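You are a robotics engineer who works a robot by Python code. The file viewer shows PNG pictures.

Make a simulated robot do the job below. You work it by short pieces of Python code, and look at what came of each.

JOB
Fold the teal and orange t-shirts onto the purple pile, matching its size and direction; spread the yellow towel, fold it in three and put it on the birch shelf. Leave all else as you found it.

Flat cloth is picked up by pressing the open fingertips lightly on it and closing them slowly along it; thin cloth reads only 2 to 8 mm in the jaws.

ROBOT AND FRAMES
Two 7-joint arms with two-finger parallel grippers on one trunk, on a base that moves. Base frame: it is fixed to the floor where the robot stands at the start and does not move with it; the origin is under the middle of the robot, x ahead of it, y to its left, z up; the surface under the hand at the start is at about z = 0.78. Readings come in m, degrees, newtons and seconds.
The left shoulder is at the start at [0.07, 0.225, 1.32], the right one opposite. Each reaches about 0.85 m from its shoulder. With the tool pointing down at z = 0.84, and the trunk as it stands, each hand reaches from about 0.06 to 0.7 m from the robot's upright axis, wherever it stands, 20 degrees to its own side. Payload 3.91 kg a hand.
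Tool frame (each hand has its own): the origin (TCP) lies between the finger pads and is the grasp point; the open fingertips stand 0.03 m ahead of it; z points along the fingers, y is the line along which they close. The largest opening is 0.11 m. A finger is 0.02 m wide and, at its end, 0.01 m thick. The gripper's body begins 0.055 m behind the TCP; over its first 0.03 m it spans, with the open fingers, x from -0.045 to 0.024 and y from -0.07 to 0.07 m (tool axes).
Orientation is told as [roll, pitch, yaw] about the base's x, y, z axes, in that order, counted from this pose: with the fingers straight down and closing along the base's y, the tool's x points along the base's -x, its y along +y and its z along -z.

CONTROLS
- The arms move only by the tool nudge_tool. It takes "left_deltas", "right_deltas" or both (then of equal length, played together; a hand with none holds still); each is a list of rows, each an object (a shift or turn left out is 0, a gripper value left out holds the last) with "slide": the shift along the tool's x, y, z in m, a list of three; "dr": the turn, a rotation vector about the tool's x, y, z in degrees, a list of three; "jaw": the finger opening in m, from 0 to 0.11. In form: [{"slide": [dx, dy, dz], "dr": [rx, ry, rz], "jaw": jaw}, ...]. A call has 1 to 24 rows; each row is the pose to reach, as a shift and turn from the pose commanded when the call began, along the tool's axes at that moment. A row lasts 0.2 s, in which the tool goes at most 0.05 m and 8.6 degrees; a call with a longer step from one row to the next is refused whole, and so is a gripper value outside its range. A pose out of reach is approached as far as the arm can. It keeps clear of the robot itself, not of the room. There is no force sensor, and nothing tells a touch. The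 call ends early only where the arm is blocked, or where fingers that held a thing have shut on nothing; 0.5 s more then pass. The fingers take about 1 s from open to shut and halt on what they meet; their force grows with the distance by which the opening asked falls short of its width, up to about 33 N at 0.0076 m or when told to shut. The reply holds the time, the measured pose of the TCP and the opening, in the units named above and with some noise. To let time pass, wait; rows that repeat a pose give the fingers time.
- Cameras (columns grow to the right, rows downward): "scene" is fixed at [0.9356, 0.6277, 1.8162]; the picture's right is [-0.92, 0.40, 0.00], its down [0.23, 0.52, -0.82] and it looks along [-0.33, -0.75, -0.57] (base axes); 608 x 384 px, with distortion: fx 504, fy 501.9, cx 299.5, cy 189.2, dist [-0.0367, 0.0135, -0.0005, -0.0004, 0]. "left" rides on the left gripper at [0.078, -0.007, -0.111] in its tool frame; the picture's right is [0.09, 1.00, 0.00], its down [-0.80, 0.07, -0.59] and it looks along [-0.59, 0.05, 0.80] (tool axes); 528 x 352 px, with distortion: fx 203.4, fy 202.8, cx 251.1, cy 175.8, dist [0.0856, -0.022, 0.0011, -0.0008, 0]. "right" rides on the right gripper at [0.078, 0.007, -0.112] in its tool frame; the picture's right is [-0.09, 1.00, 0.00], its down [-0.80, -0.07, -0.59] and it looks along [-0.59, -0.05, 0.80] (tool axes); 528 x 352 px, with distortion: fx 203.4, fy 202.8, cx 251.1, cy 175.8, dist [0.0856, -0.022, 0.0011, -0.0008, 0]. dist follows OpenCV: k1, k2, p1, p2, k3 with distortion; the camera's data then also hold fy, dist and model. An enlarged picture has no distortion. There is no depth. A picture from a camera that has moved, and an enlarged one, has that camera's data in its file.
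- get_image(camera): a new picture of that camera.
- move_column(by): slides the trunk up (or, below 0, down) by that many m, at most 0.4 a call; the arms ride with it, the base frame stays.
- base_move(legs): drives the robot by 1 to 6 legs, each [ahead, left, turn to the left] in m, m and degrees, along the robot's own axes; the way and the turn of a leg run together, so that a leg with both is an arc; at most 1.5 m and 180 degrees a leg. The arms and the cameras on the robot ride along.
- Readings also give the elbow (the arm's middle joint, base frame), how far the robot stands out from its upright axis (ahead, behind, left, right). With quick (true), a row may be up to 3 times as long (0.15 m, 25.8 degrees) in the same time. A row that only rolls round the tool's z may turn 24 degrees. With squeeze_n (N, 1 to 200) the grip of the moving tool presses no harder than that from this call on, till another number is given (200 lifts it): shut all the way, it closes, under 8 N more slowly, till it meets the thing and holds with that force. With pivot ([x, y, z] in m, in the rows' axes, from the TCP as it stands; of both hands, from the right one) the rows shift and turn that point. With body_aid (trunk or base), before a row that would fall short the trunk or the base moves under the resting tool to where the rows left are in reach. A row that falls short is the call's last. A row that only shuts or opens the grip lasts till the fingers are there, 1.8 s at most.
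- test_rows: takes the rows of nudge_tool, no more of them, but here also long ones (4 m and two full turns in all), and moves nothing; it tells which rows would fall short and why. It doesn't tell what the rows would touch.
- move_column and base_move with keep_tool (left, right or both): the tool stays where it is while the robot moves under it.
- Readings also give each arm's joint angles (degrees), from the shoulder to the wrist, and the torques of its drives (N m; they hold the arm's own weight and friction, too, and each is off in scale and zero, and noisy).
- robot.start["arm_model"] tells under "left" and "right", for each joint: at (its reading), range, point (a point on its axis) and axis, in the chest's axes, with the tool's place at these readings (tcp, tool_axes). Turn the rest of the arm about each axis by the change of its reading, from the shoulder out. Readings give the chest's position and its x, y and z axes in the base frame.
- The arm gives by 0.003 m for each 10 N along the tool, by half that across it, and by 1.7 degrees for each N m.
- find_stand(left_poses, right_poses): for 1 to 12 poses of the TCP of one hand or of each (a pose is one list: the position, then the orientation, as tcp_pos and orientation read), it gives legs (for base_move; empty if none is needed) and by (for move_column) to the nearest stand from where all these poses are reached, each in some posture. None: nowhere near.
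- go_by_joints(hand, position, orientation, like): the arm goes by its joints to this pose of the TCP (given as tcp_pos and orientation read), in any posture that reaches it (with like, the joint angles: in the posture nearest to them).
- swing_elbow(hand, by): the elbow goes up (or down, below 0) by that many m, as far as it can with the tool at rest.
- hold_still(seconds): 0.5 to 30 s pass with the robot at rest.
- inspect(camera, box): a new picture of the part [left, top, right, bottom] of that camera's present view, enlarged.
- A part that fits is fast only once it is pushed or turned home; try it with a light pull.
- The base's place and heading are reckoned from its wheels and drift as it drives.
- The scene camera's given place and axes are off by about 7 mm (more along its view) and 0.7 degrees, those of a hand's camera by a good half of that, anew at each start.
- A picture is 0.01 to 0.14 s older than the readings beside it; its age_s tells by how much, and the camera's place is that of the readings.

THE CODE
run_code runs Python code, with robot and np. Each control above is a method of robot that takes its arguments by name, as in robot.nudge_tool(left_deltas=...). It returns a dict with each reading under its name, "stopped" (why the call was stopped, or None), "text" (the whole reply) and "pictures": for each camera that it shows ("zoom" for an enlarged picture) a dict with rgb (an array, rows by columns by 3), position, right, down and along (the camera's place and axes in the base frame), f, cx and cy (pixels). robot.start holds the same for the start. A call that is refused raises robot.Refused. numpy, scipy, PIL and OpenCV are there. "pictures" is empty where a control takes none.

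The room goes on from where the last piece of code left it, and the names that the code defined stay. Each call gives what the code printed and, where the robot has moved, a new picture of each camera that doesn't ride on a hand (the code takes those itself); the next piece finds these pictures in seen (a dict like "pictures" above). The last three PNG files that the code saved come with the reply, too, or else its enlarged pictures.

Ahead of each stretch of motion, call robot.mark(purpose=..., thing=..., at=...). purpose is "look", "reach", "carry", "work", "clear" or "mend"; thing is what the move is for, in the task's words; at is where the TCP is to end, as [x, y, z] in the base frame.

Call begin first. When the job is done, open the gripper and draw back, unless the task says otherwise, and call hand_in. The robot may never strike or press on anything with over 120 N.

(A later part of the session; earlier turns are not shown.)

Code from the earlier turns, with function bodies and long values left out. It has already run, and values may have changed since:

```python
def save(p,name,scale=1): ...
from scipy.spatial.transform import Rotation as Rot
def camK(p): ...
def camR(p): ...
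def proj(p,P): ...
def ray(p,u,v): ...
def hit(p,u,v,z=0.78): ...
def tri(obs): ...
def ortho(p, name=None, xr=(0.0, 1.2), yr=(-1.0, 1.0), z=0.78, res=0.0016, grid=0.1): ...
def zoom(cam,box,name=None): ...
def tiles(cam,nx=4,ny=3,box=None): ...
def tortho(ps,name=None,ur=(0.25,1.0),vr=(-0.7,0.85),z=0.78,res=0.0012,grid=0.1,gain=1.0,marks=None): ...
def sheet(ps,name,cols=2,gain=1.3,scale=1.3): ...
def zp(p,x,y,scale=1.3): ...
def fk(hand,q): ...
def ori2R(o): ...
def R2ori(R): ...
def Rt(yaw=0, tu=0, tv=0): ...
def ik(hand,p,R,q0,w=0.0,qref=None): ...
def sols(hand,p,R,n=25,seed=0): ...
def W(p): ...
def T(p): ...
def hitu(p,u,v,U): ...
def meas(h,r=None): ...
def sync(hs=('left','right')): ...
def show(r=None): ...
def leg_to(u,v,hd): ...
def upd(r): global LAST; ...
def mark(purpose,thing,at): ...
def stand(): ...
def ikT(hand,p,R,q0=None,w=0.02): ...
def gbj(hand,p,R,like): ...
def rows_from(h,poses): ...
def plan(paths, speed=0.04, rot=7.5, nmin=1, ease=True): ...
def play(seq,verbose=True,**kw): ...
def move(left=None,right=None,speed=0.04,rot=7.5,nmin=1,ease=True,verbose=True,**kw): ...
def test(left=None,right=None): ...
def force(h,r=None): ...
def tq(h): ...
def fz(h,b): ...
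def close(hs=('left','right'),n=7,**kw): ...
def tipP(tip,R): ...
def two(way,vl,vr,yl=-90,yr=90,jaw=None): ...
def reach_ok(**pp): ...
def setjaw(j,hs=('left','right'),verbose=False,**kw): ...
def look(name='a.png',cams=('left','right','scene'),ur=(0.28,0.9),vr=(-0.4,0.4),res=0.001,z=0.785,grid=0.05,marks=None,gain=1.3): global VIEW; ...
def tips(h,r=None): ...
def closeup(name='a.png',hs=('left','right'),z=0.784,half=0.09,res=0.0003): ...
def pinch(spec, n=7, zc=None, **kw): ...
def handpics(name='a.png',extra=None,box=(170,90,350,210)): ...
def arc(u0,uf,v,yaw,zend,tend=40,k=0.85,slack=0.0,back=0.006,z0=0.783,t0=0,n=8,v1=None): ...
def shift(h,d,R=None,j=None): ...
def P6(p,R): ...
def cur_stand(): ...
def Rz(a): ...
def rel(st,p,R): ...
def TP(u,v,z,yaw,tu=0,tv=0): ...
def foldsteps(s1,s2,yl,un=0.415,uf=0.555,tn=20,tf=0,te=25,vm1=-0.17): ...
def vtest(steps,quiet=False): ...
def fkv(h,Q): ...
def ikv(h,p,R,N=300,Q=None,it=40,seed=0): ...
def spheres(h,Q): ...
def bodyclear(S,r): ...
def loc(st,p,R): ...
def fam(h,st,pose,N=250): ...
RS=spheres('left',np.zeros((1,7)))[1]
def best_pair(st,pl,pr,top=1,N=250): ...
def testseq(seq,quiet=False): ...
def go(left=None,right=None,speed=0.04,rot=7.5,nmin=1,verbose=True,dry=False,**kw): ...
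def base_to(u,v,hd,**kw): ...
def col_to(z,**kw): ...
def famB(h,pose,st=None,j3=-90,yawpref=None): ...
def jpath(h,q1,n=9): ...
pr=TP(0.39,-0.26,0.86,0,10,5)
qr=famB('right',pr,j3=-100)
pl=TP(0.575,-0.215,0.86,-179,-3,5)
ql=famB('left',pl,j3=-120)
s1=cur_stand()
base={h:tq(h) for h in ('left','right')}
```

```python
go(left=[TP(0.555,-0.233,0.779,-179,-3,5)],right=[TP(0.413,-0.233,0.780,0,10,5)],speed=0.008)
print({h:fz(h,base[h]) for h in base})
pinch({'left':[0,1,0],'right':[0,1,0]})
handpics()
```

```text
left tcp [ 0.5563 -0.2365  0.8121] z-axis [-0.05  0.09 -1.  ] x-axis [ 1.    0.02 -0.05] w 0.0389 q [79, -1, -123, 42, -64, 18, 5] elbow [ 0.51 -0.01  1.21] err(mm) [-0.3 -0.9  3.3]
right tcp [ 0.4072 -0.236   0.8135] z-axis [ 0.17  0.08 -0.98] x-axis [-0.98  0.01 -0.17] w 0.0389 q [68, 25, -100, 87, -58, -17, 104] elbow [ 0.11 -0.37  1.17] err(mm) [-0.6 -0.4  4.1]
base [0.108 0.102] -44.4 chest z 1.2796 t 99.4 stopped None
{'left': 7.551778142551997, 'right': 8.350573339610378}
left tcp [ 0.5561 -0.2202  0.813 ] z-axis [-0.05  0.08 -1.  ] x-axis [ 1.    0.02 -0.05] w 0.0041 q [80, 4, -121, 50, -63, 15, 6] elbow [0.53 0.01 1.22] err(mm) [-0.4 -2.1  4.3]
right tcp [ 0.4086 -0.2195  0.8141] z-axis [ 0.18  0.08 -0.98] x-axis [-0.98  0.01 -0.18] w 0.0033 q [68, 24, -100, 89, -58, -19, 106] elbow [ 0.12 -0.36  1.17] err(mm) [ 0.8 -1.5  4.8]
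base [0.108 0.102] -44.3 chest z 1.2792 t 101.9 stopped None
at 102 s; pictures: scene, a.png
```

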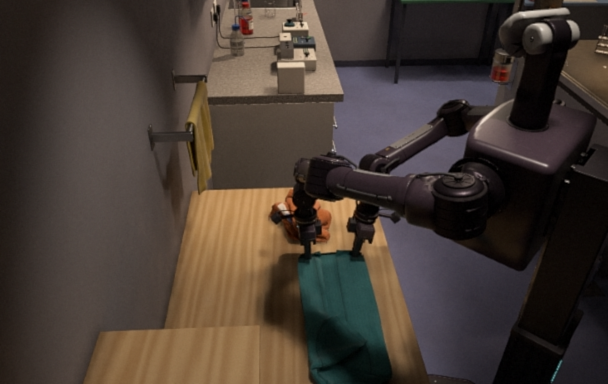

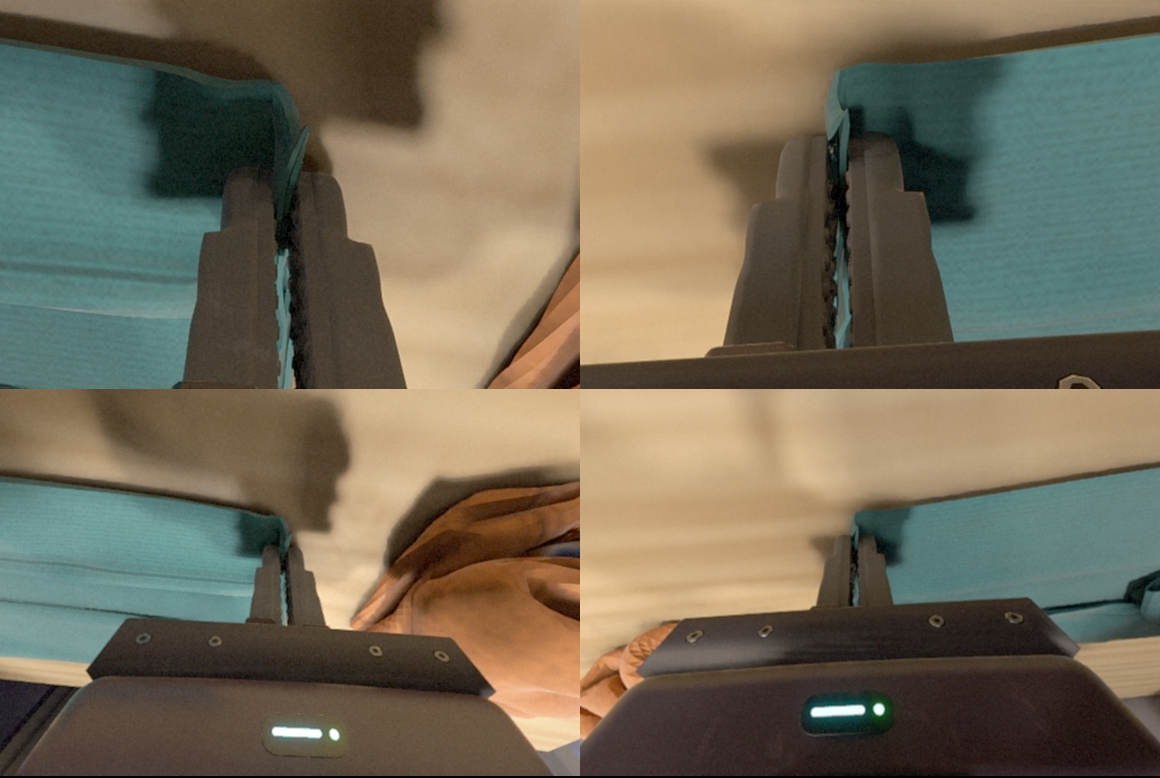

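```python
mark('work','teal t-shirt',[0.555,0.225,0.84])
def hp(v,z,tv,uf=0.555,un=0.412): return TP(uf,v,z,-179,-3,tv),TP(un,v,z,0,10,tv)
w=[hp(-0.205,0.84,0),hp(-0.18,0.895,-8),hp(-0.15,0.935,-15)]
go(left=[x[0] for x in w],right=[x[1] for x in w],speed=0.035)
s=cur_stand(); base_to(s[0],s[1]+0.325,s[2]); show()
look(ur=(0.28,0.75),vr=(-0.25,0.40),cams=('left','right'),z=0.79)
save(zoom('scene',[220,200,460,384]),'b.png')
```

```text
left tcp [ 0.557  -0.1408  0.9636] z-axis [-0.05 -0.26 -0.96] x-axis [ 1.    0.   -0.06] w 0.0041 q [97, 45, -111, 106, -58, 0, 15] elbow [0.62 0.2  1.3 ] err(mm) [ 0.5  1.5 -0.3]
right tcp [ 0.4073 -0.1415  0.9638] z-axis [ 0.17 -0.25 -0.95] x-axis [-0.99 -0.05 -0.16] w 0.0033 q [98, 1, -108, 108, -79, -14, 151] elbow [ 0.23 -0.31  1.32] err(mm) [0.5 0.9 0.3]
base [0.108 0.102] -44.3 chest z 1.2797 t 104.5 stopped None
left tcp [0.559  0.1931 0.9641] z-axis [-0.05 -0.26 -0.96] x-axis [ 1.    0.   -0.06] w 0.0041 q [97, 44, -110, 106, -58, 0, 15] elbow [0.62 0.53 1.3 ] err(mm) [0. 0. 0.]
right tcp [0.4088 0.1935 0.9644] z-axis [ 0.17 -0.26 -0.95] x-axis [-0.99 -0.04 -0.16] w 0.0033 q [98, 1, -108, 108, -79, -14, 152] elbow [0.23 0.03 1.32] err(mm) [0. 0. 0.]
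base [0.11  0.437] -44.3 chest z 1.2798 t 106.5 stopped None
at 107 s; pictures: scene, a.png, b.png
```

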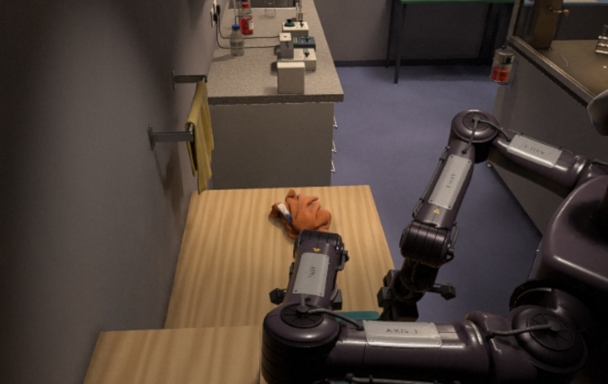

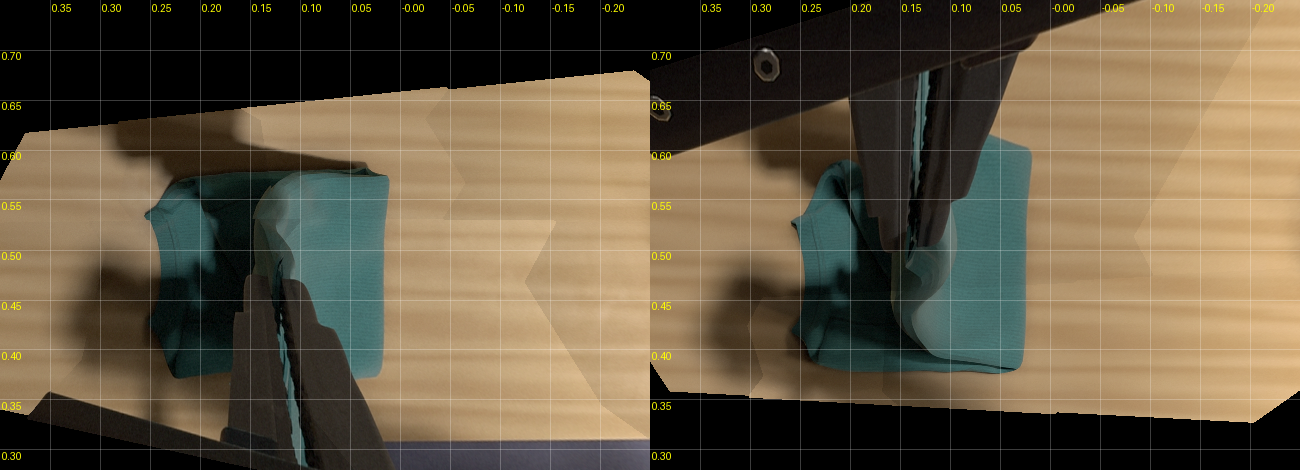

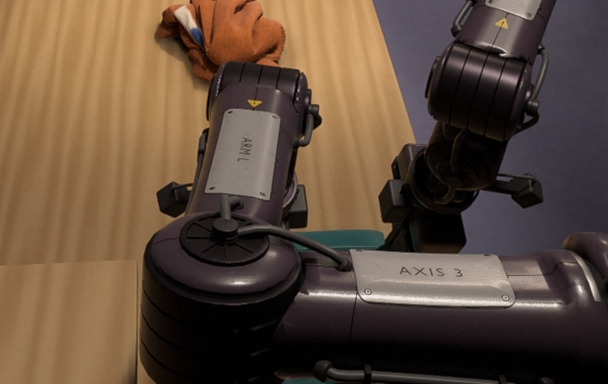

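```python
w=[hp(0.207,0.87,-22,0.552,0.409),hp(0.22,0.808,-28,0.551,0.408)]
go(left=[x[0] for x in w],right=[x[1] for x in w],speed=0.03)
handpics('b.png')
mark('clear','teal t-shirt',[0.55,0.24,0.9])
go(left=[shift('left',[0,0.001,0.002],None,0.022)],right=[shift('right',[0,0.001,0.002],None,0.022)],nmin=3,verbose=False)
w=[hp(0.232,0.84,-26,0.551,0.408),hp(0.215,0.89,-15,0.553,0.410),hp(0.14,0.90,-5,0.553,0.410)]
go(left=[x[0]+(j,) for x,j in zip(w,(0.022,0.035,0.05))],right=[x[1]+(j,) for x,j in zip(w,(0.022,0.035,0.05))])
look(ur=(0.28,0.70),vr=(-0.15,0.35),cams=('left','right'),z=0.795,res=0.0007)
```

```text
left tcp [0.5529 0.2323 0.834 ] z-axis [-0.05 -0.47 -0.88] x-axis [ 1.   -0.01 -0.05] w 0.0041 q [78, 55, -118, 106, -26, -12, -6] elbow [0.61 0.59 1.23] err(mm) [ 0.3 -1.7 -0.5]
right tcp [0.4029 0.2321 0.8335] z-axis [ 0.18 -0.46 -0.87] x-axis [-0.98 -0.08 -0.16] w 0.0033 q [80, -21, -125, 87, -81, -29, 159] elbow [0.28 0.12 1.22] err(mm) [ 0.1 -1.8 -0.6]
base [0.11  0.436] -44.3 chest z 1.2798 t 109.1 stopped None
left tcp [0.5538 0.1394 0.9292] z-axis [-0.05 -0.09 -0.99] x-axis [ 1.    0.01 -0.05] w 0.0496 q [94, 26, -112, 86, -64, 6, 16] elbow [0.6  0.43 1.29] err(mm) [-0.8 -3.2 -0.6]
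right tcp [0.4055 0.1397 0.9283] z-axis [ 0.18 -0.08 -0.98] x-axis [-0.98 -0.02 -0.18] w 0.0500 q [98, 14, -116, 108, -62, -11, 136] elbow [ 0.17 -0.02  1.31] err(mm) [ 0.7 -2.8 -1.1]
base [0.11  0.436] -44.3 chest z 1.28 t 114.3 stopped None
at 114 s; pictures: scene, b.png, a.png
```

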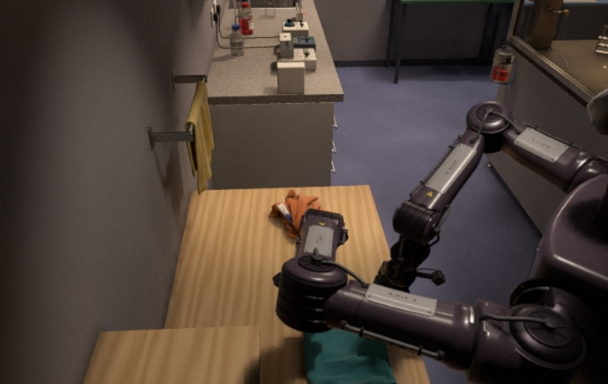

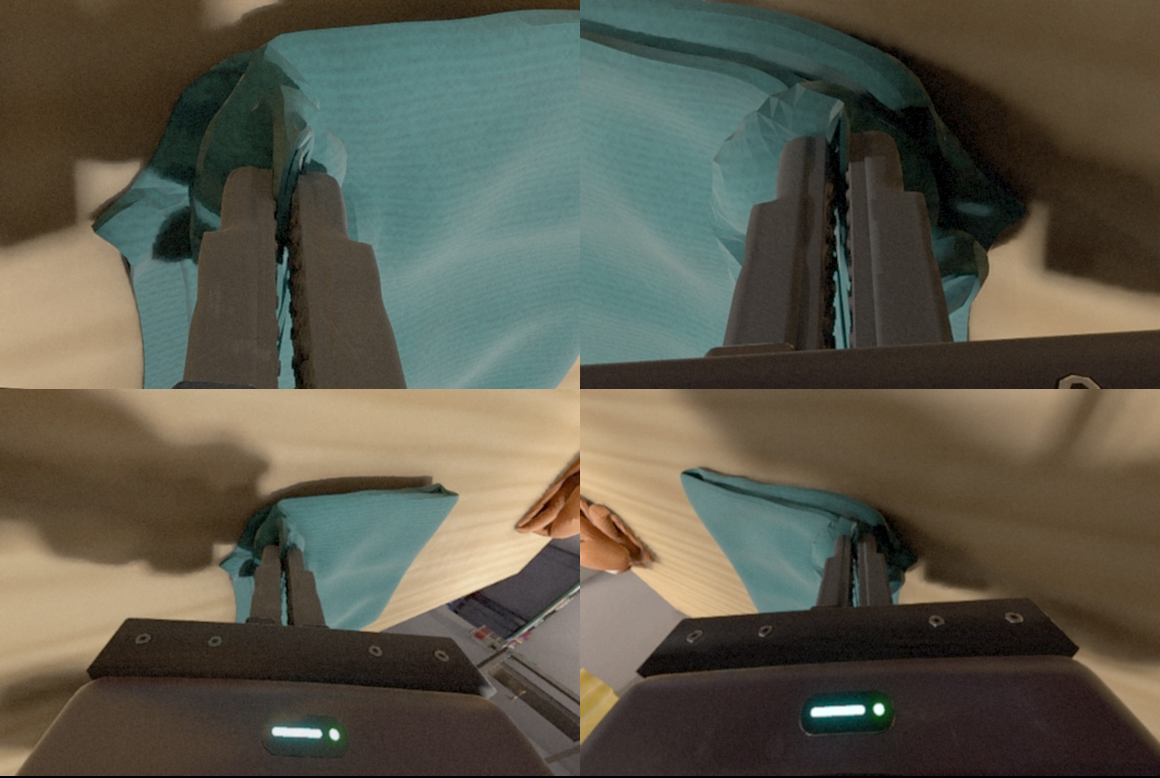

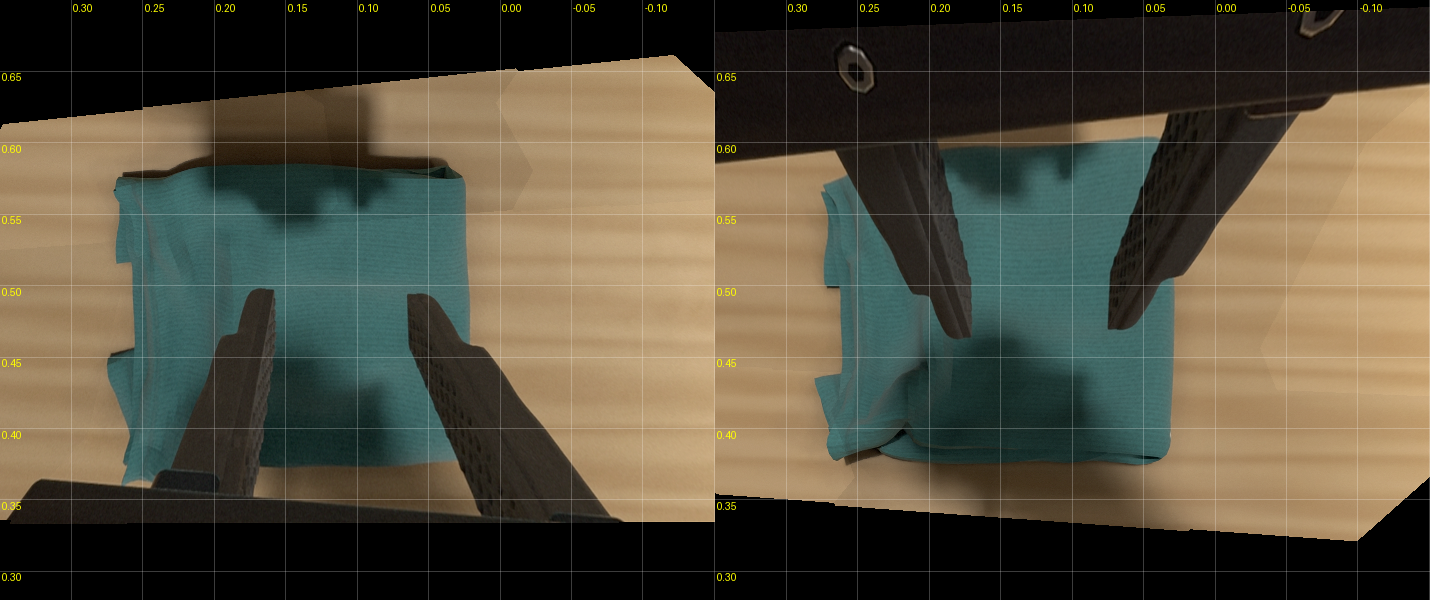

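```python
def roomclear(st,S,r=RS):
    P=S@Rz(st[2]).T+np.array([st[0],st[1],st[3]])
    def box(lo,hi):
        lo=np.array(lo);hi=np.array(hi); d=np.abs(P-(lo+hi)/2)-(hi-lo)/2
        return (np.linalg.norm(np.maximum(d,0),axis=-1)+np.minimum(d.max(-1),0)-r).min(-1)
    return box([0.69,0.34,1.115],[1.0,0.85,1.136]),box([0.02,0.92,0],[1.0,1.5,2.0]),box([0.86,-0.58,0.97],[1.0,-0.17,1.27])
def evalB(h,st,pose):
    Q,S,c,m=fam(h,st,pose[:2],N=150)
    if len(Q)==0: return None
    k=(Q[:,4]<0)&(Q[:,2]<-45)&(Q[:,1]<95)&(c>0.005)
    if not k.any(): return None
    sh,cab,_=roomclear(st,S[k]); i=np.argmax(np.minimum(c[k],m[k]*0.003))
    return 'n%d body %d joint %d shelf %d cab %d(%d..%d)'%(k.sum(),c[k][i]*1000,m[k][i],sh.min()*1000,cab[i]*1000,cab.min()*1000,cab.max()*1000)
for st in ((0.0,0.40,20,1.28),(-0.03,0.35,20,1.28),(0.03,0.35,25,1.28),(0.0,0.42,10,1.28),(0.05,0.30,35,1.28),(0.05,0.35,30,1.33)):
    print(st)
    for u,z in ((0.64,1.06),(0.405,0.835)):
        print('   L',evalB('left',st,TP(u,0.69,z,-89,32,-3)),' R',evalB('right',st,TP(u,0.547,z,90,32,10)))
mark('reach','teal t-shirt',[0.555,0.04,0.815])
s=cur_stand(); base_to(s[0],s[1]-0.105,s[2])
w=[hp(0.038,0.83,9,0.553,0.410)]
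go(left=[x[0]+(0.055,) for x in w],right=[x[1]+(0.055,) for x in w])
closeup(half=0.08,z=0.793)
```

```text
(0.0, 0.4, 20, 1.28)
   L n25 body 94 joint 31 shelf 42 cab 46(40..97)  R n11 body 88 joint 19 shelf 42 cab 335(335..335)
   L n28 body 139 joint 33 shelf 308 cab -5(-54..-5)  R n30 body 87 joint 31 shelf 225 cab 335(335..335)
(-0.03, 0.35, 20, 1.28)
   L n26 body 89 joint 33 shelf 42 cab 110(103..117)  R n20 body 69 joint 21 shelf 42 cab 335(335..335)
   L n31 body 143 joint 41 shelf 308 cab 28(-7..45)  R n35 body 66 joint 33 shelf 263 cab 335(335..335)
(0.03, 0.35, 25, 1.28)
   L n24 body 95 joint 34 shelf 42 cab 77(69..117)  R n8 body 71 joint 19 shelf 42 cab 335(335..335)
   L n29 body 144 joint 34 shelf 308 cab 41(-14..41)  R n29 body 76 joint 26 shelf 196 cab 335(327..335)
(0.0, 0.42, 10, 1.28)
   L n25 body 121 joint 26 shelf 42 cab 2(-2..67)  R n16 body 67 joint 23 shelf 42 cab 335(335..335)
   L n34 body 156 joint 25 shelf 308 cab -54(-79..-51)  R n29 body 74 joint 34 shelf 302 cab 335(335..335)
(0.05, 0.3, 35, 1.28)
   L n24 body 77 joint 29 shelf 42 cab 117(117..117)  R n9 body 83 joint 20 shelf 42 cab 335(335..335)
   L n30 body 139 joint 43 shelf 308 cab 75(43..115)  R n29 body 74 joint 22 shelf 180 cab 335(322..335)
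(0.05, 0.35, 30, 1.33)
   L n23 body 87 joint 34 shelf 42 cab 79(70..117)  R n9 body 82 joint 16 shelf 42 cab 335(335..335)
   L n33 body 130 joint 42 shelf 308 cab 82(-2..82)  R n25 body 82 joint 29 shelf 182 cab 335(323..335)
left tcp [0.5557 0.034  0.8598] z-axis [-0.05  0.16 -0.99] x-axis [ 1.    0.03 -0.05] w 0.0548 q [86, 9, -118, 62, -71, 14, 10] elbow [0.55 0.25 1.25] err(mm) [1.1 0.7 0.2]
right tcp [0.4048 0.0335 0.8595] z-axis [ 0.17  0.15 -0.97] x-axis [-0.99  0.03 -0.17] w 0.0551 q [88, 20, -119, 100, -48, -5, 123] elbow [ 0.15 -0.15  1.26] err(mm) [-0.   0.2  0.3]
base [0.112 0.328] -43.9 chest z 1.2796 t 118.0 stopped None
at 118 s; pictures: scene, a.png
```

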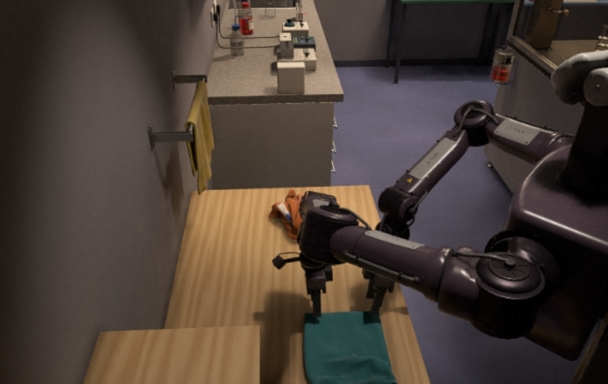

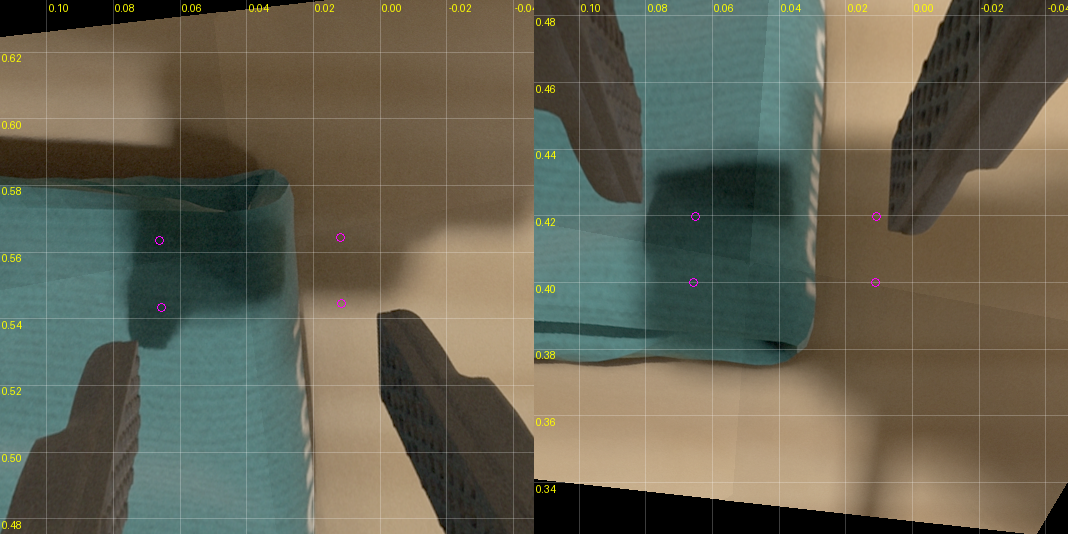

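```python
w=hp(0.034,0.81,9,0.553,0.409); go(left=[w[0]],right=[w[1]],verbose=False)
base={h:tq(h) for h in ('left','right')}
go(left=[TP(0.553,0.034,0.782,-179,-3,9)],right=[TP(0.409,0.034,0.783,0,10,9)],speed=0.01)
print({h:fz(h,base[h]) for h in base})
pinch({'left':[0,0.8,0.06],'right':[0,0.8,0.06]},n=8)
handpics()
```

```text
left tcp [0.5546 0.0303 0.8153] z-axis [-0.05  0.16 -0.99] x-axis [ 1.    0.03 -0.05] w 0.0544 q [80, 5, -121, 53, -67, 14, 7] elbow [0.53 0.24 1.22] err(mm) [0.  1.  3.7]
right tcp [0.4041 0.0303 0.8163] z-axis [ 0.18  0.15 -0.97] x-axis [-0.98  0.03 -0.17] w 0.0548 q [82, 18, -121, 93, -44, -7, 119] elbow [ 0.16 -0.14  1.23] err(mm) [0.3 0.9 4.1]
base [0.112 0.328] -43.9 chest z 1.2801 t 119.8 stopped None
{'left': 9.591607673404823, 'right': 11.263587879865863}
left tcp [0.5547 0.0471 0.818 ] z-axis [-0.05  0.15 -0.99] x-axis [ 1.    0.03 -0.05] w 0.0085 q [82, 9, -120, 60, -67, 12, 9] elbow [0.55 0.26 1.23] err(mm) [ 0.1 -2.2  4.9]
right tcp [0.4045 0.0486 0.8167] z-axis [ 0.18  0.16 -0.97] x-axis [-0.98  0.03 -0.18] w 0.0074 q [82, 17, -121, 95, -43, -8, 121] elbow [ 0.16 -0.14  1.23] err(mm) [ 0.7 -0.7  3. ]
base [0.111 0.328] -43.9 chest z 1.2799 t 122.6 stopped None
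at 123 s; pictures: scene, a.png
```

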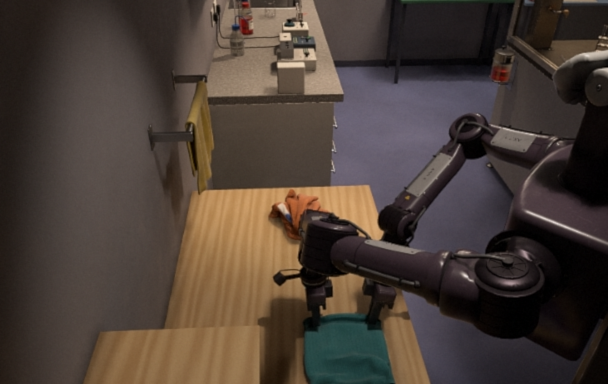

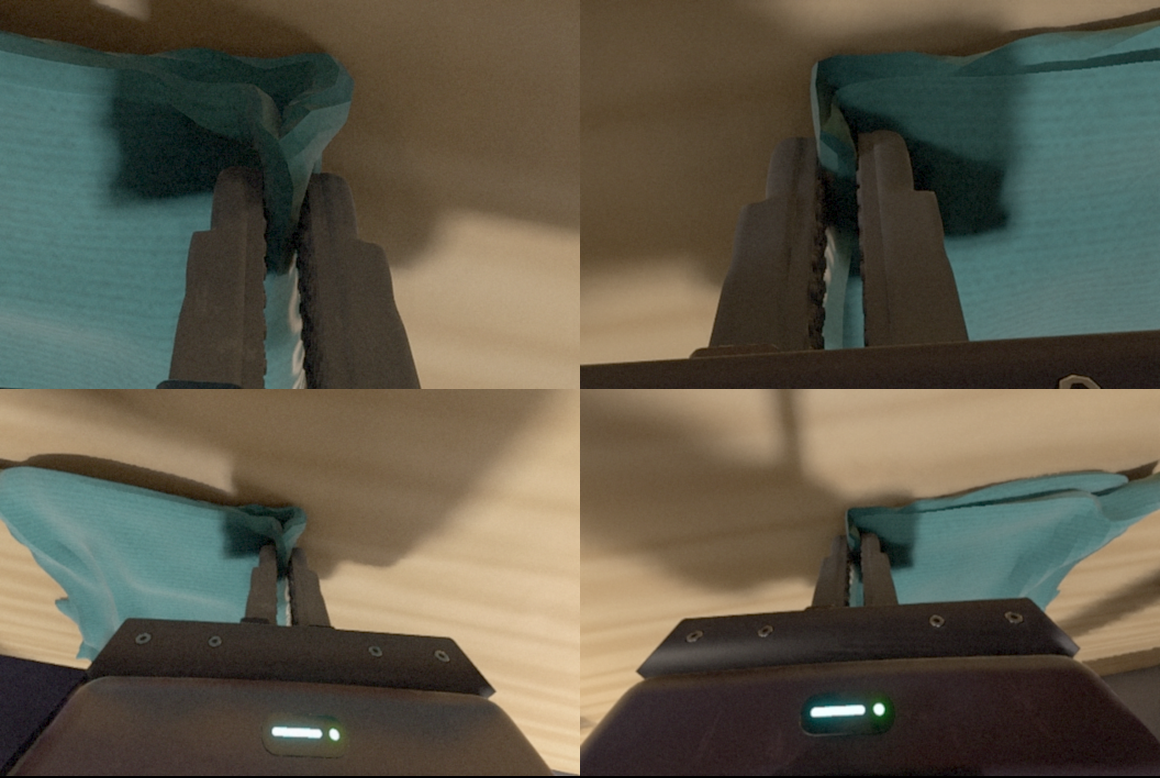

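```python
mark('carry','teal t-shirt',[0.39,0.69,0.86])
w=[hp(0.062,0.86,6,0.553,0.409),hp(0.09,0.97,0,0.565,0.421),hp(0.075,1.07,-8,0.585,0.441)]
go(left=[x[0] for x in w],right=[x[1] for x in w],speed=0.032)
handpics(extra=[220,150,460,384])
```

```text
left tcp [0.5859 0.0801 1.1003] z-axis [-0.05 -0.14 -0.99] x-axis [ 1.    0.01 -0.05] w 0.0074 q [118, 38, -112, 99, -73, 21, 16] elbow [0.6  0.41 1.39] err(mm) [-0.7  0.9  0.6]
right tcp [0.4354 0.0794 1.0998] z-axis [ 0.17 -0.13 -0.98] x-axis [-0.99 -0.03 -0.17] w 0.0070 q [122, 6, -104, 109, -71, 14, 148] elbow [ 0.18 -0.07  1.44] err(mm) [-0.4  0.3  0.5]
base [0.112 0.328] -43.9 chest z 1.2791 t 126.0 stopped None
at 127 s; pictures: scene, a.png
```

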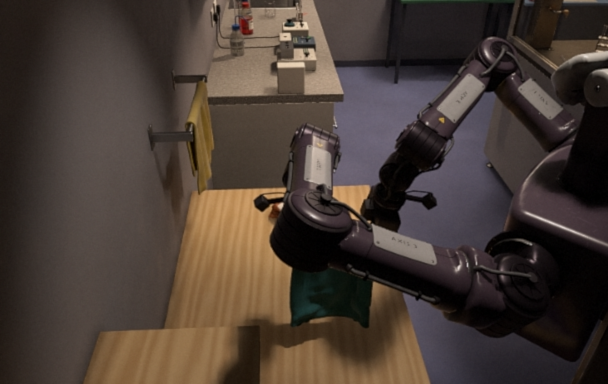

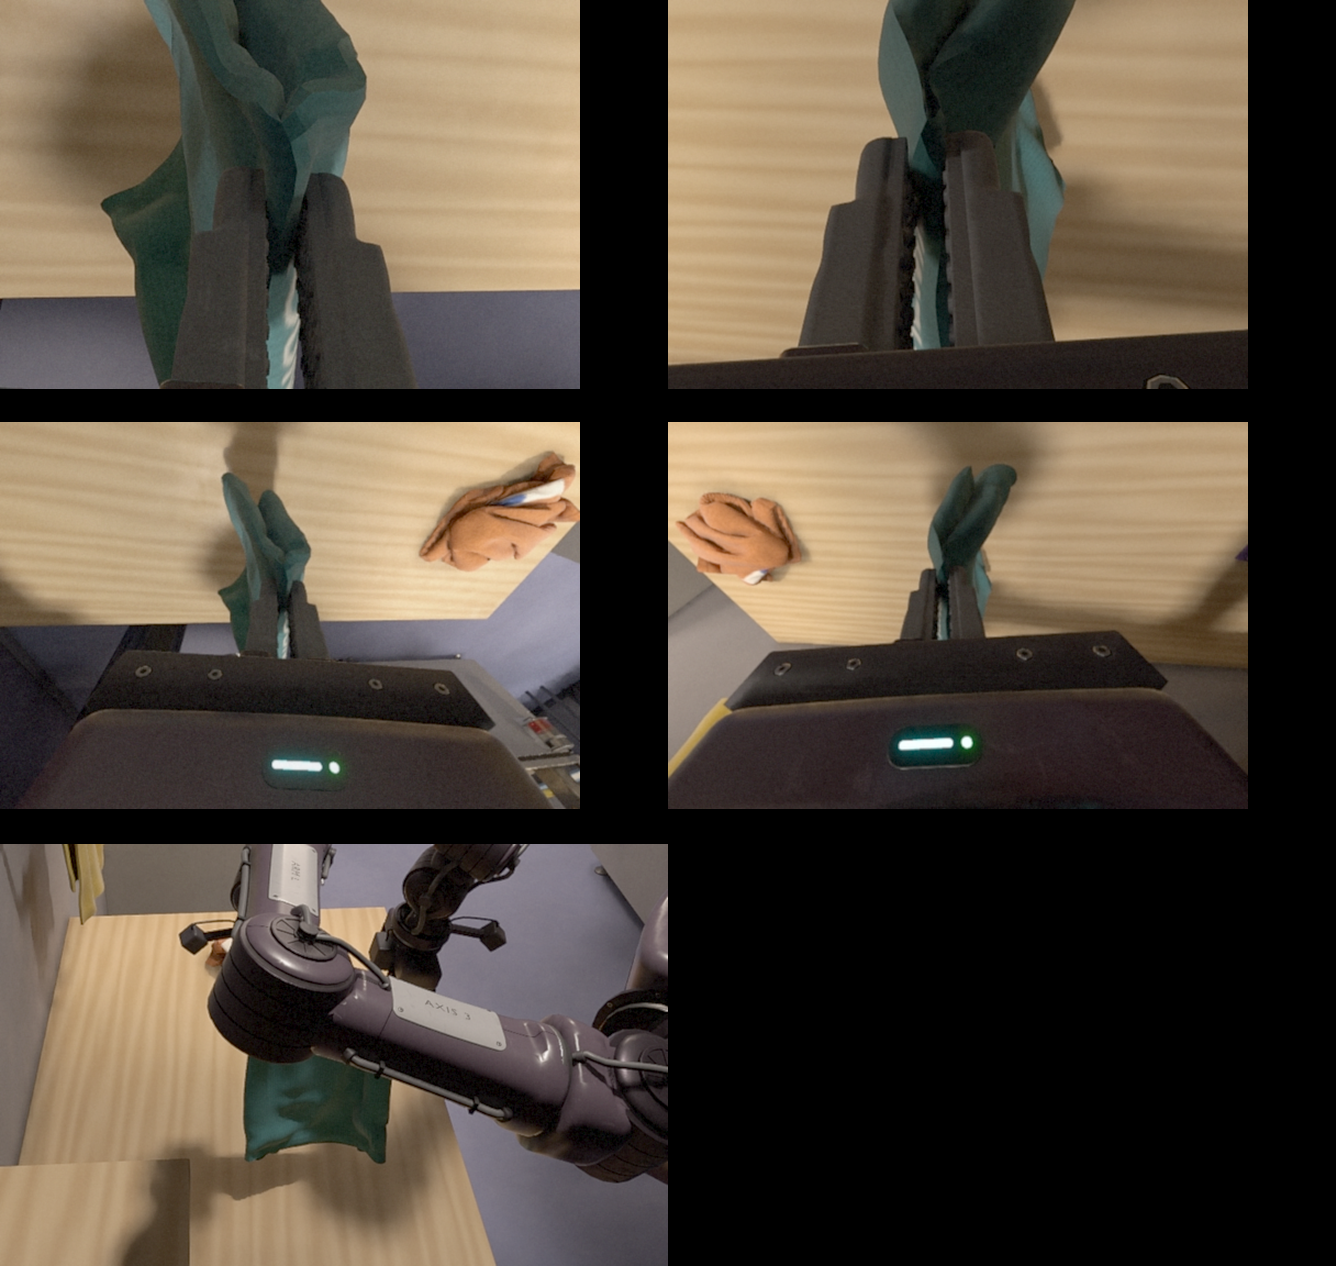

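```python
base_to(0.03,0.30,32); show()
look(ur=(0.25,0.80),vr=(0.35,0.95),cams=('left','right'),z=0.815,res=0.0008,gain=1.6)
a=robot.get_image(camera='left')['pictures']['left']; b=robot.get_image(camera='right')['pictures']['right']
sheet([a,b],'b.png',gain=2.0,scale=1.5)
```

```text
left tcp [0.3887 0.6925 1.0992] z-axis [ 0.12 -0.09 -0.99] x-axis [ 0.26  0.97 -0.05] w 0.0074 q [118, 38, -112, 99, -73, 21, 16] elbow [0.07 0.79 1.39] err(mm) [0. 0. 0.]
right tcp [0.3498 0.5461 1.0996] z-axis [ 0.18  0.13 -0.97] x-axis [-0.23 -0.96 -0.17] w 0.0070 q [122, 6, -104, 109, -71, 14, 149] elbow [0.43 0.26 1.44] err(mm) [0. 0. 0.]
base [0.024 0.301] 31.1 chest z 1.2791 t 131.7 stopped None
at 132 s; pictures: scene, a.png, b.png
```

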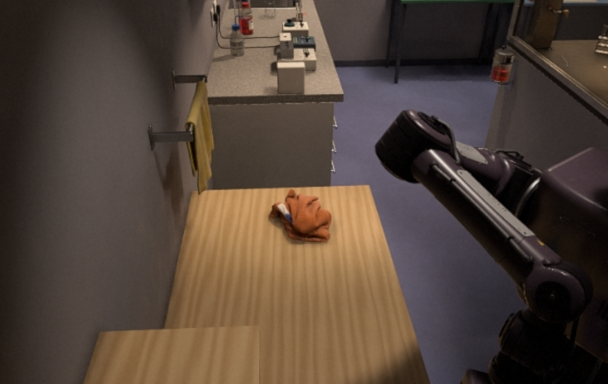

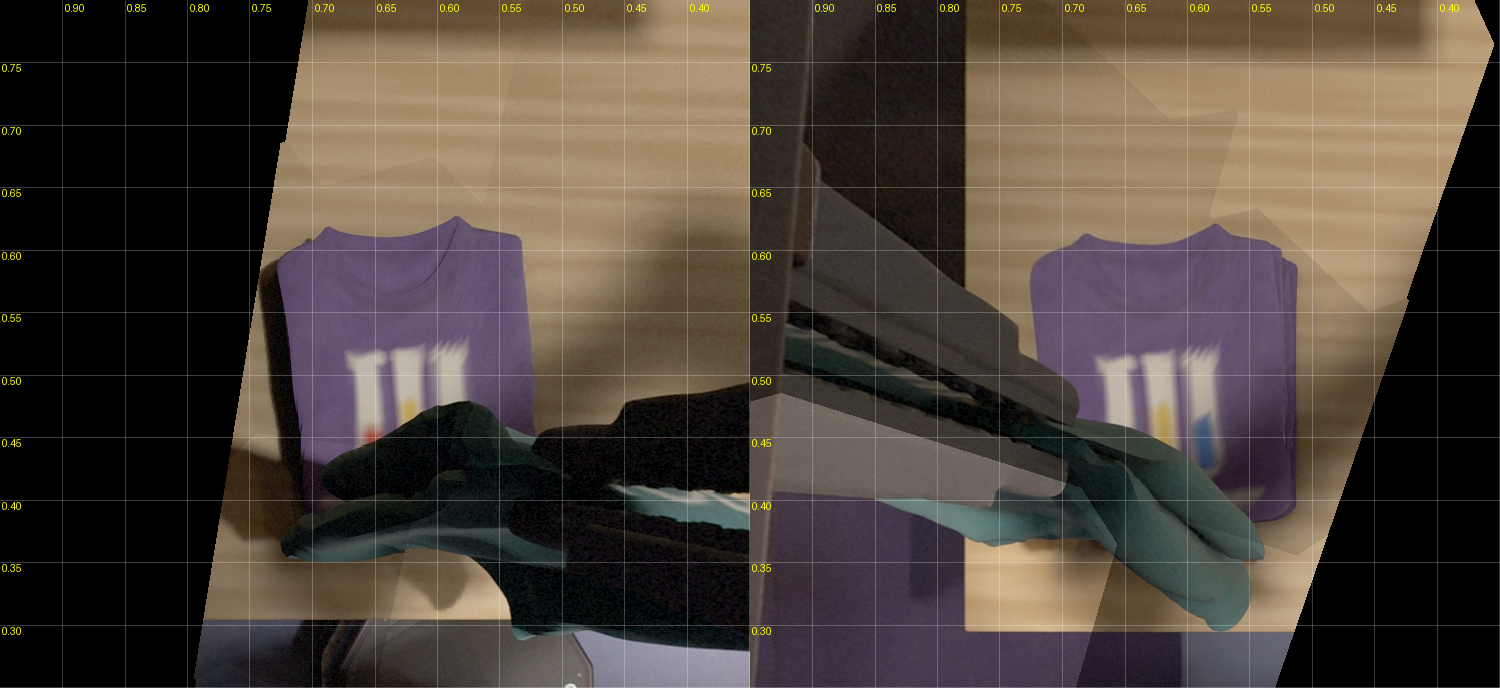

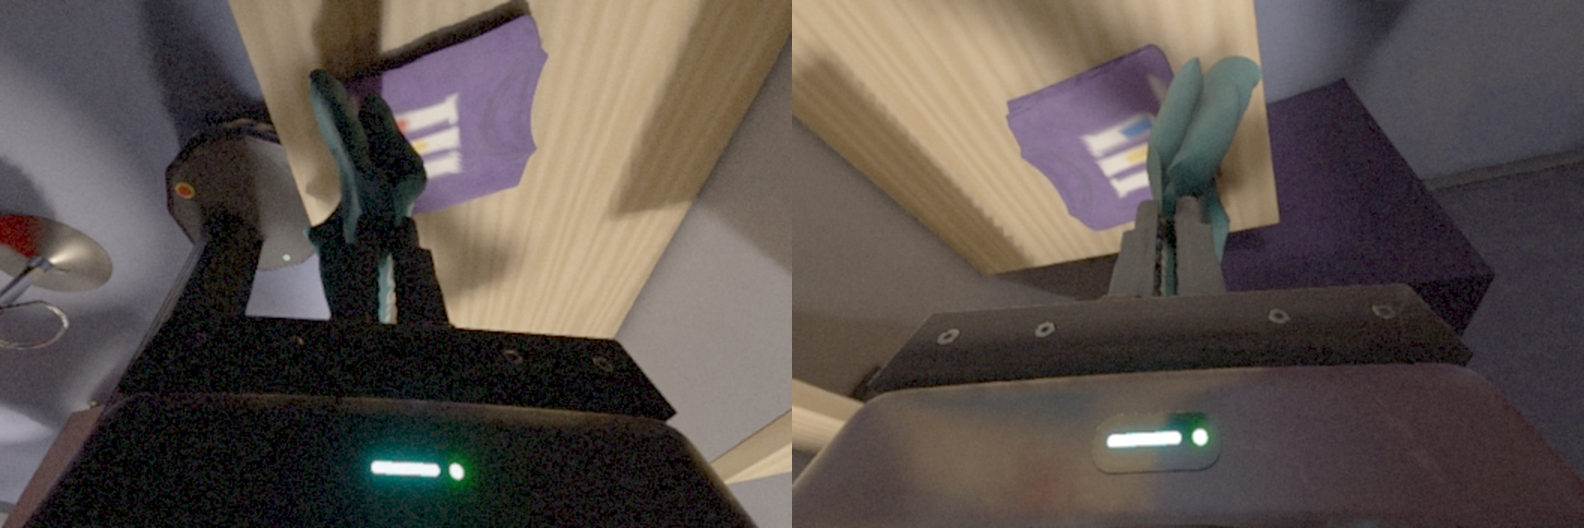

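```python
print('stool',T(hit(a,55/1.5,250/1.5,0.02)),T(hit(a,112/1.5,265/1.5,0.02)))
def pp_(u,z,tu,vc=0.622,half=0.072,phi=0):
    M=Rz(phi); out=[]
    for sg,yaw,tv in ((1,-89,-3),(-1,90,10)):
        R=M@Rot.from_euler('y',-tu,degrees=True).as_matrix()@Rt(yaw,0,tv)
        out.append((tipP(np.array([u,vc,z])+M@np.array([0,sg*half,0]),R),R))
    return out
def gop(w,j=None,**kw):
    js=j if isinstance(j,(list,tuple)) else [j]*len(w)
    return go(left=[x[0]+(k,) for x,k in zip(w,js)],right=[x[1]+(k,) for x,k in zip(w,js)],**kw)
w=[pp_(0.50,1.075,28,0.624,phi=-6),pp_(0.62,1.068,38,0.626,phi=1),pp_(0.645,1.04,40,0.626,phi=1.5),pp_(0.61,1.005,40,0.625,phi=1.5),pp_(0.575,0.975,40,0.624,phi=1.5)]
w2=[pp_(0.52,0.925,40,0.622,phi=1.5),pp_(0.45,0.862,40,0.62,phi=1.5),pp_(0.408,0.836,40,0.619,phi=1.5)]
print(gop(w+w2,dry=True))
gop(w,speed=0.028)
handpics(box=(140,30,380,190))
```

```text
stool [-0.8578025   0.17598622  0.02      ] [-0.72567935  0.05722804  0.02      ]
True
left tcp [0.5544 0.6973 0.998 ] z-axis [ 0.64 -0.03 -0.77] x-axis [-0.01  1.   -0.05] w 0.0070 q [95, 32, -112, 85, -33, -8, 23] elbow [0.12 0.79 1.3 ] err(mm) [0.6 0.2 0.1]
right tcp [0.5588 0.5463 0.9985] z-axis [ 0.63  0.19 -0.76] x-axis [ 0.14 -0.98 -0.13] w 0.0067 q [109, 7, -126, 95, -62, -24, 112] elbow [0.46 0.27 1.37] err(mm) [ 0.7 -0.   0.9]
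base [0.024 0.301] 31.1 chest z 1.2787 t 136.3 stopped None
at 137 s; pictures: scene, a.png
```

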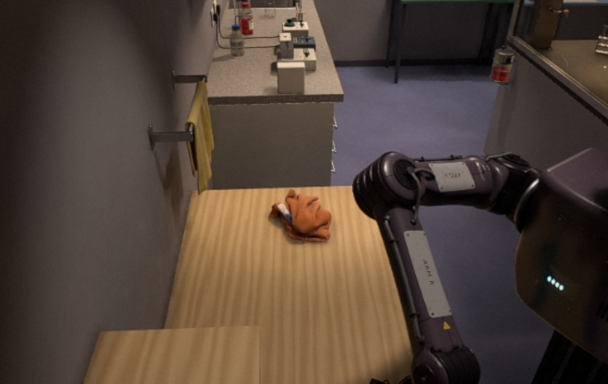

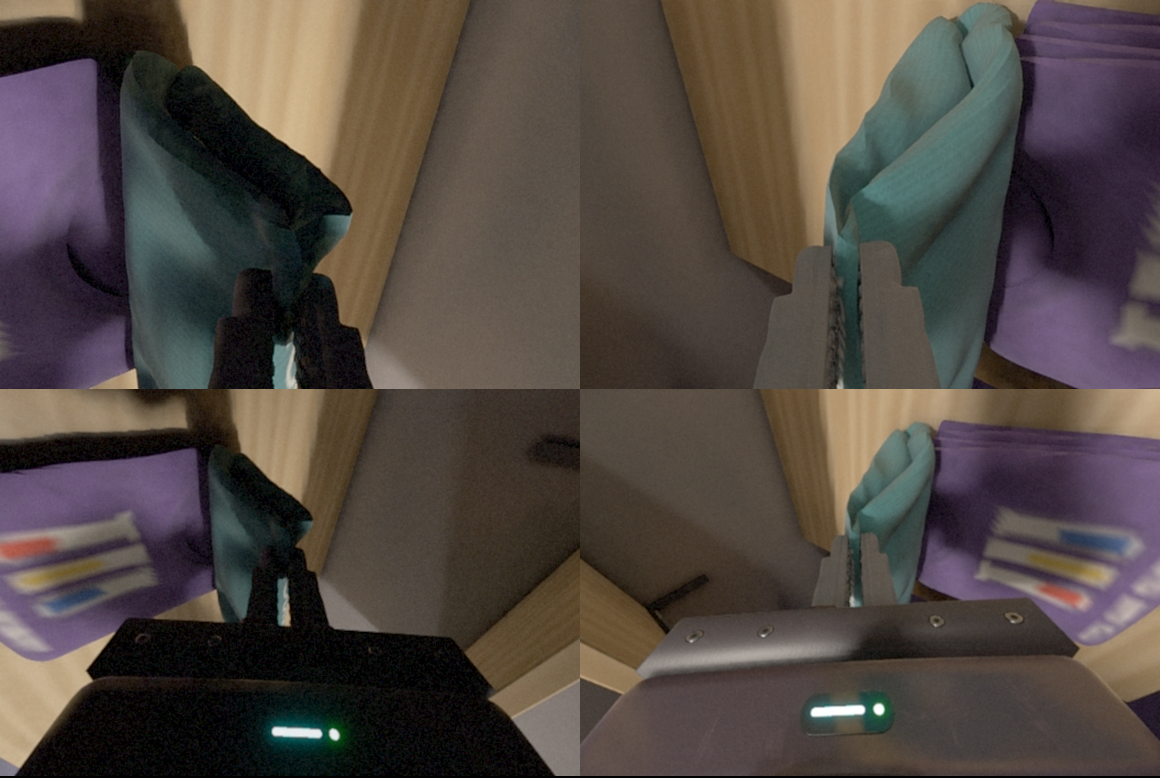

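```python
w2=[pp_(0.52,0.955,40,0.622,phi=1.5),pp_(0.45,0.895,40,0.62,phi=1.5),pp_(0.412,0.842,40,0.619,phi=1.5)]
gop(w2,speed=0.025)
handpics(box=(140,30,380,190))
look('b.png',ur=(0.30,0.75),vr=(0.42,0.82),cams=('left','right'),z=0.825,res=0.0007,gain=1.6)
```

```text
left tcp [0.3907 0.6923 0.865 ] z-axis [ 0.64 -0.03 -0.77] x-axis [-0.    1.   -0.05] w 0.0070 q [82, 53, -124, 106, -10, -22, 6] elbow [0.02 0.82 1.24] err(mm) [-0.1  0.3  0.1]
right tcp [0.3956 0.5416 0.8656] z-axis [ 0.63  0.19 -0.76] x-axis [ 0.14 -0.98 -0.13] w 0.0067 q [88, -13, -128, 91, -75, -38, 139] elbow [0.41 0.36 1.25] err(mm) [0.6 0.3 1. ]
base [0.024 0.301] 31.0 chest z 1.2788 t 139.1 stopped None
at 139 s; pictures: scene, a.png, b.png
```

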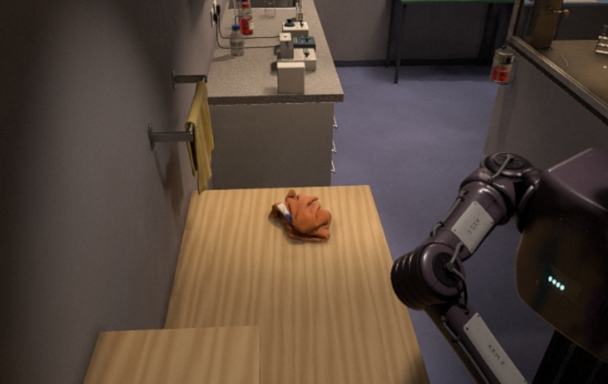

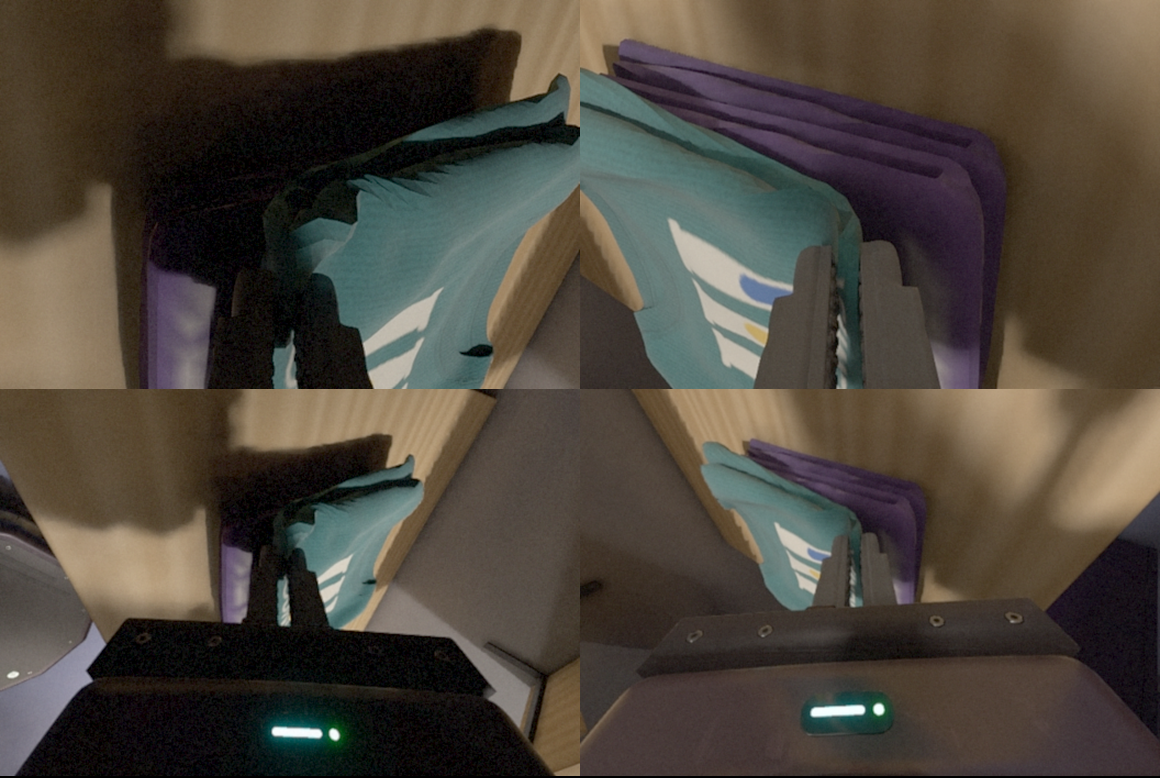

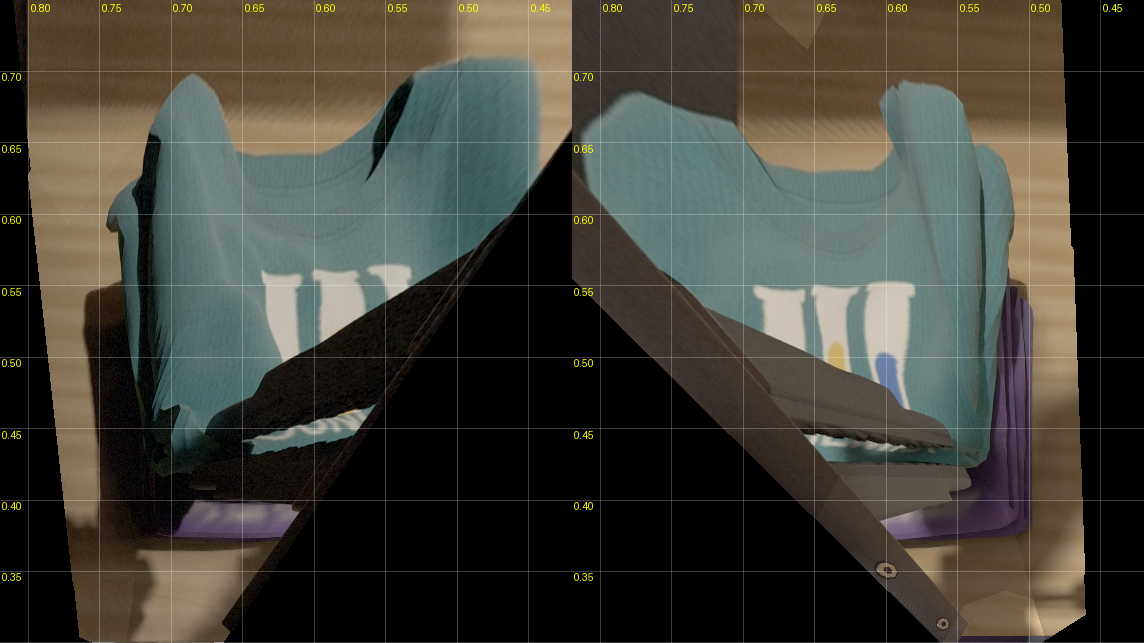

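```python
gop([pp_(0.402,0.832,40,0.619,phi=1.5)],speed=0.01,verbose=False)
mark('clear','teal t-shirt',[0.40,0.65,1.0])
go(left=[shift('left',[0,0,0.003],None,0.028)],right=[shift('right',[0,0,0.003],None,0.028)],nmin=3,verbose=False)
gop([pp_(0.375,0.862,38,0.619,phi=1.5),pp_(0.38,0.93,25,0.612,0.08,phi=1.5),pp_(0.42,1.0,15,0.59,0.095,phi=1.5)],j=[0.03,0.05,0.09])
look('b.png',ur=(0.30,0.75),vr=(0.42,0.82),cams=('left','right'),z=0.835,res=0.0007,gain=1.6)
def pilepics(name='a.png',c=(0.5,0.62,0.82),rad=0.17,hs=('left','right')):
    ps=[]
    for h in hs:
        p=robot.get_image(camera=h)['pictures'][h]
        uv=proj(p,W([[c[0]+i*rad,c[1]+j*rad,c[2]] for i in (-1,1) for j in (-1,1)]))
        uv=uv[uv[:,0]>-999]
        b=[int(max(0,uv[:,0].min())),int(max(0,uv[:,1].min())),int(min(528,uv[:,0].max())),int(min(352,uv[:,1].max()))]
        ps.append(zoom(h,b))
    sheet(ps,name,gain=1.7,scale=1.5)
pilepics()
```

```text
left tcp [0.41   0.6863 1.0293] z-axis [ 0.26 -0.04 -0.97] x-axis [-0.03  1.   -0.05] w 0.0899 q [105, 41, -108, 102, -65, 4, 33] elbow [0.08 0.8  1.34] err(mm) [ 0.2 -0.   0.4]
right tcp [0.4156 0.4896 1.0288] z-axis [ 0.25  0.18 -0.95] x-axis [ 0.07 -0.98 -0.17] w 0.0907 q [114, 19, -113, 118, -67, -5, 124] elbow [0.47 0.21 1.39] err(mm) [ 0.6 -0.   0.3]
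base [0.024 0.301] 31.0 chest z 1.2791 t 143.8 stopped None
at 144 s; pictures: scene, b.png, a.png
```

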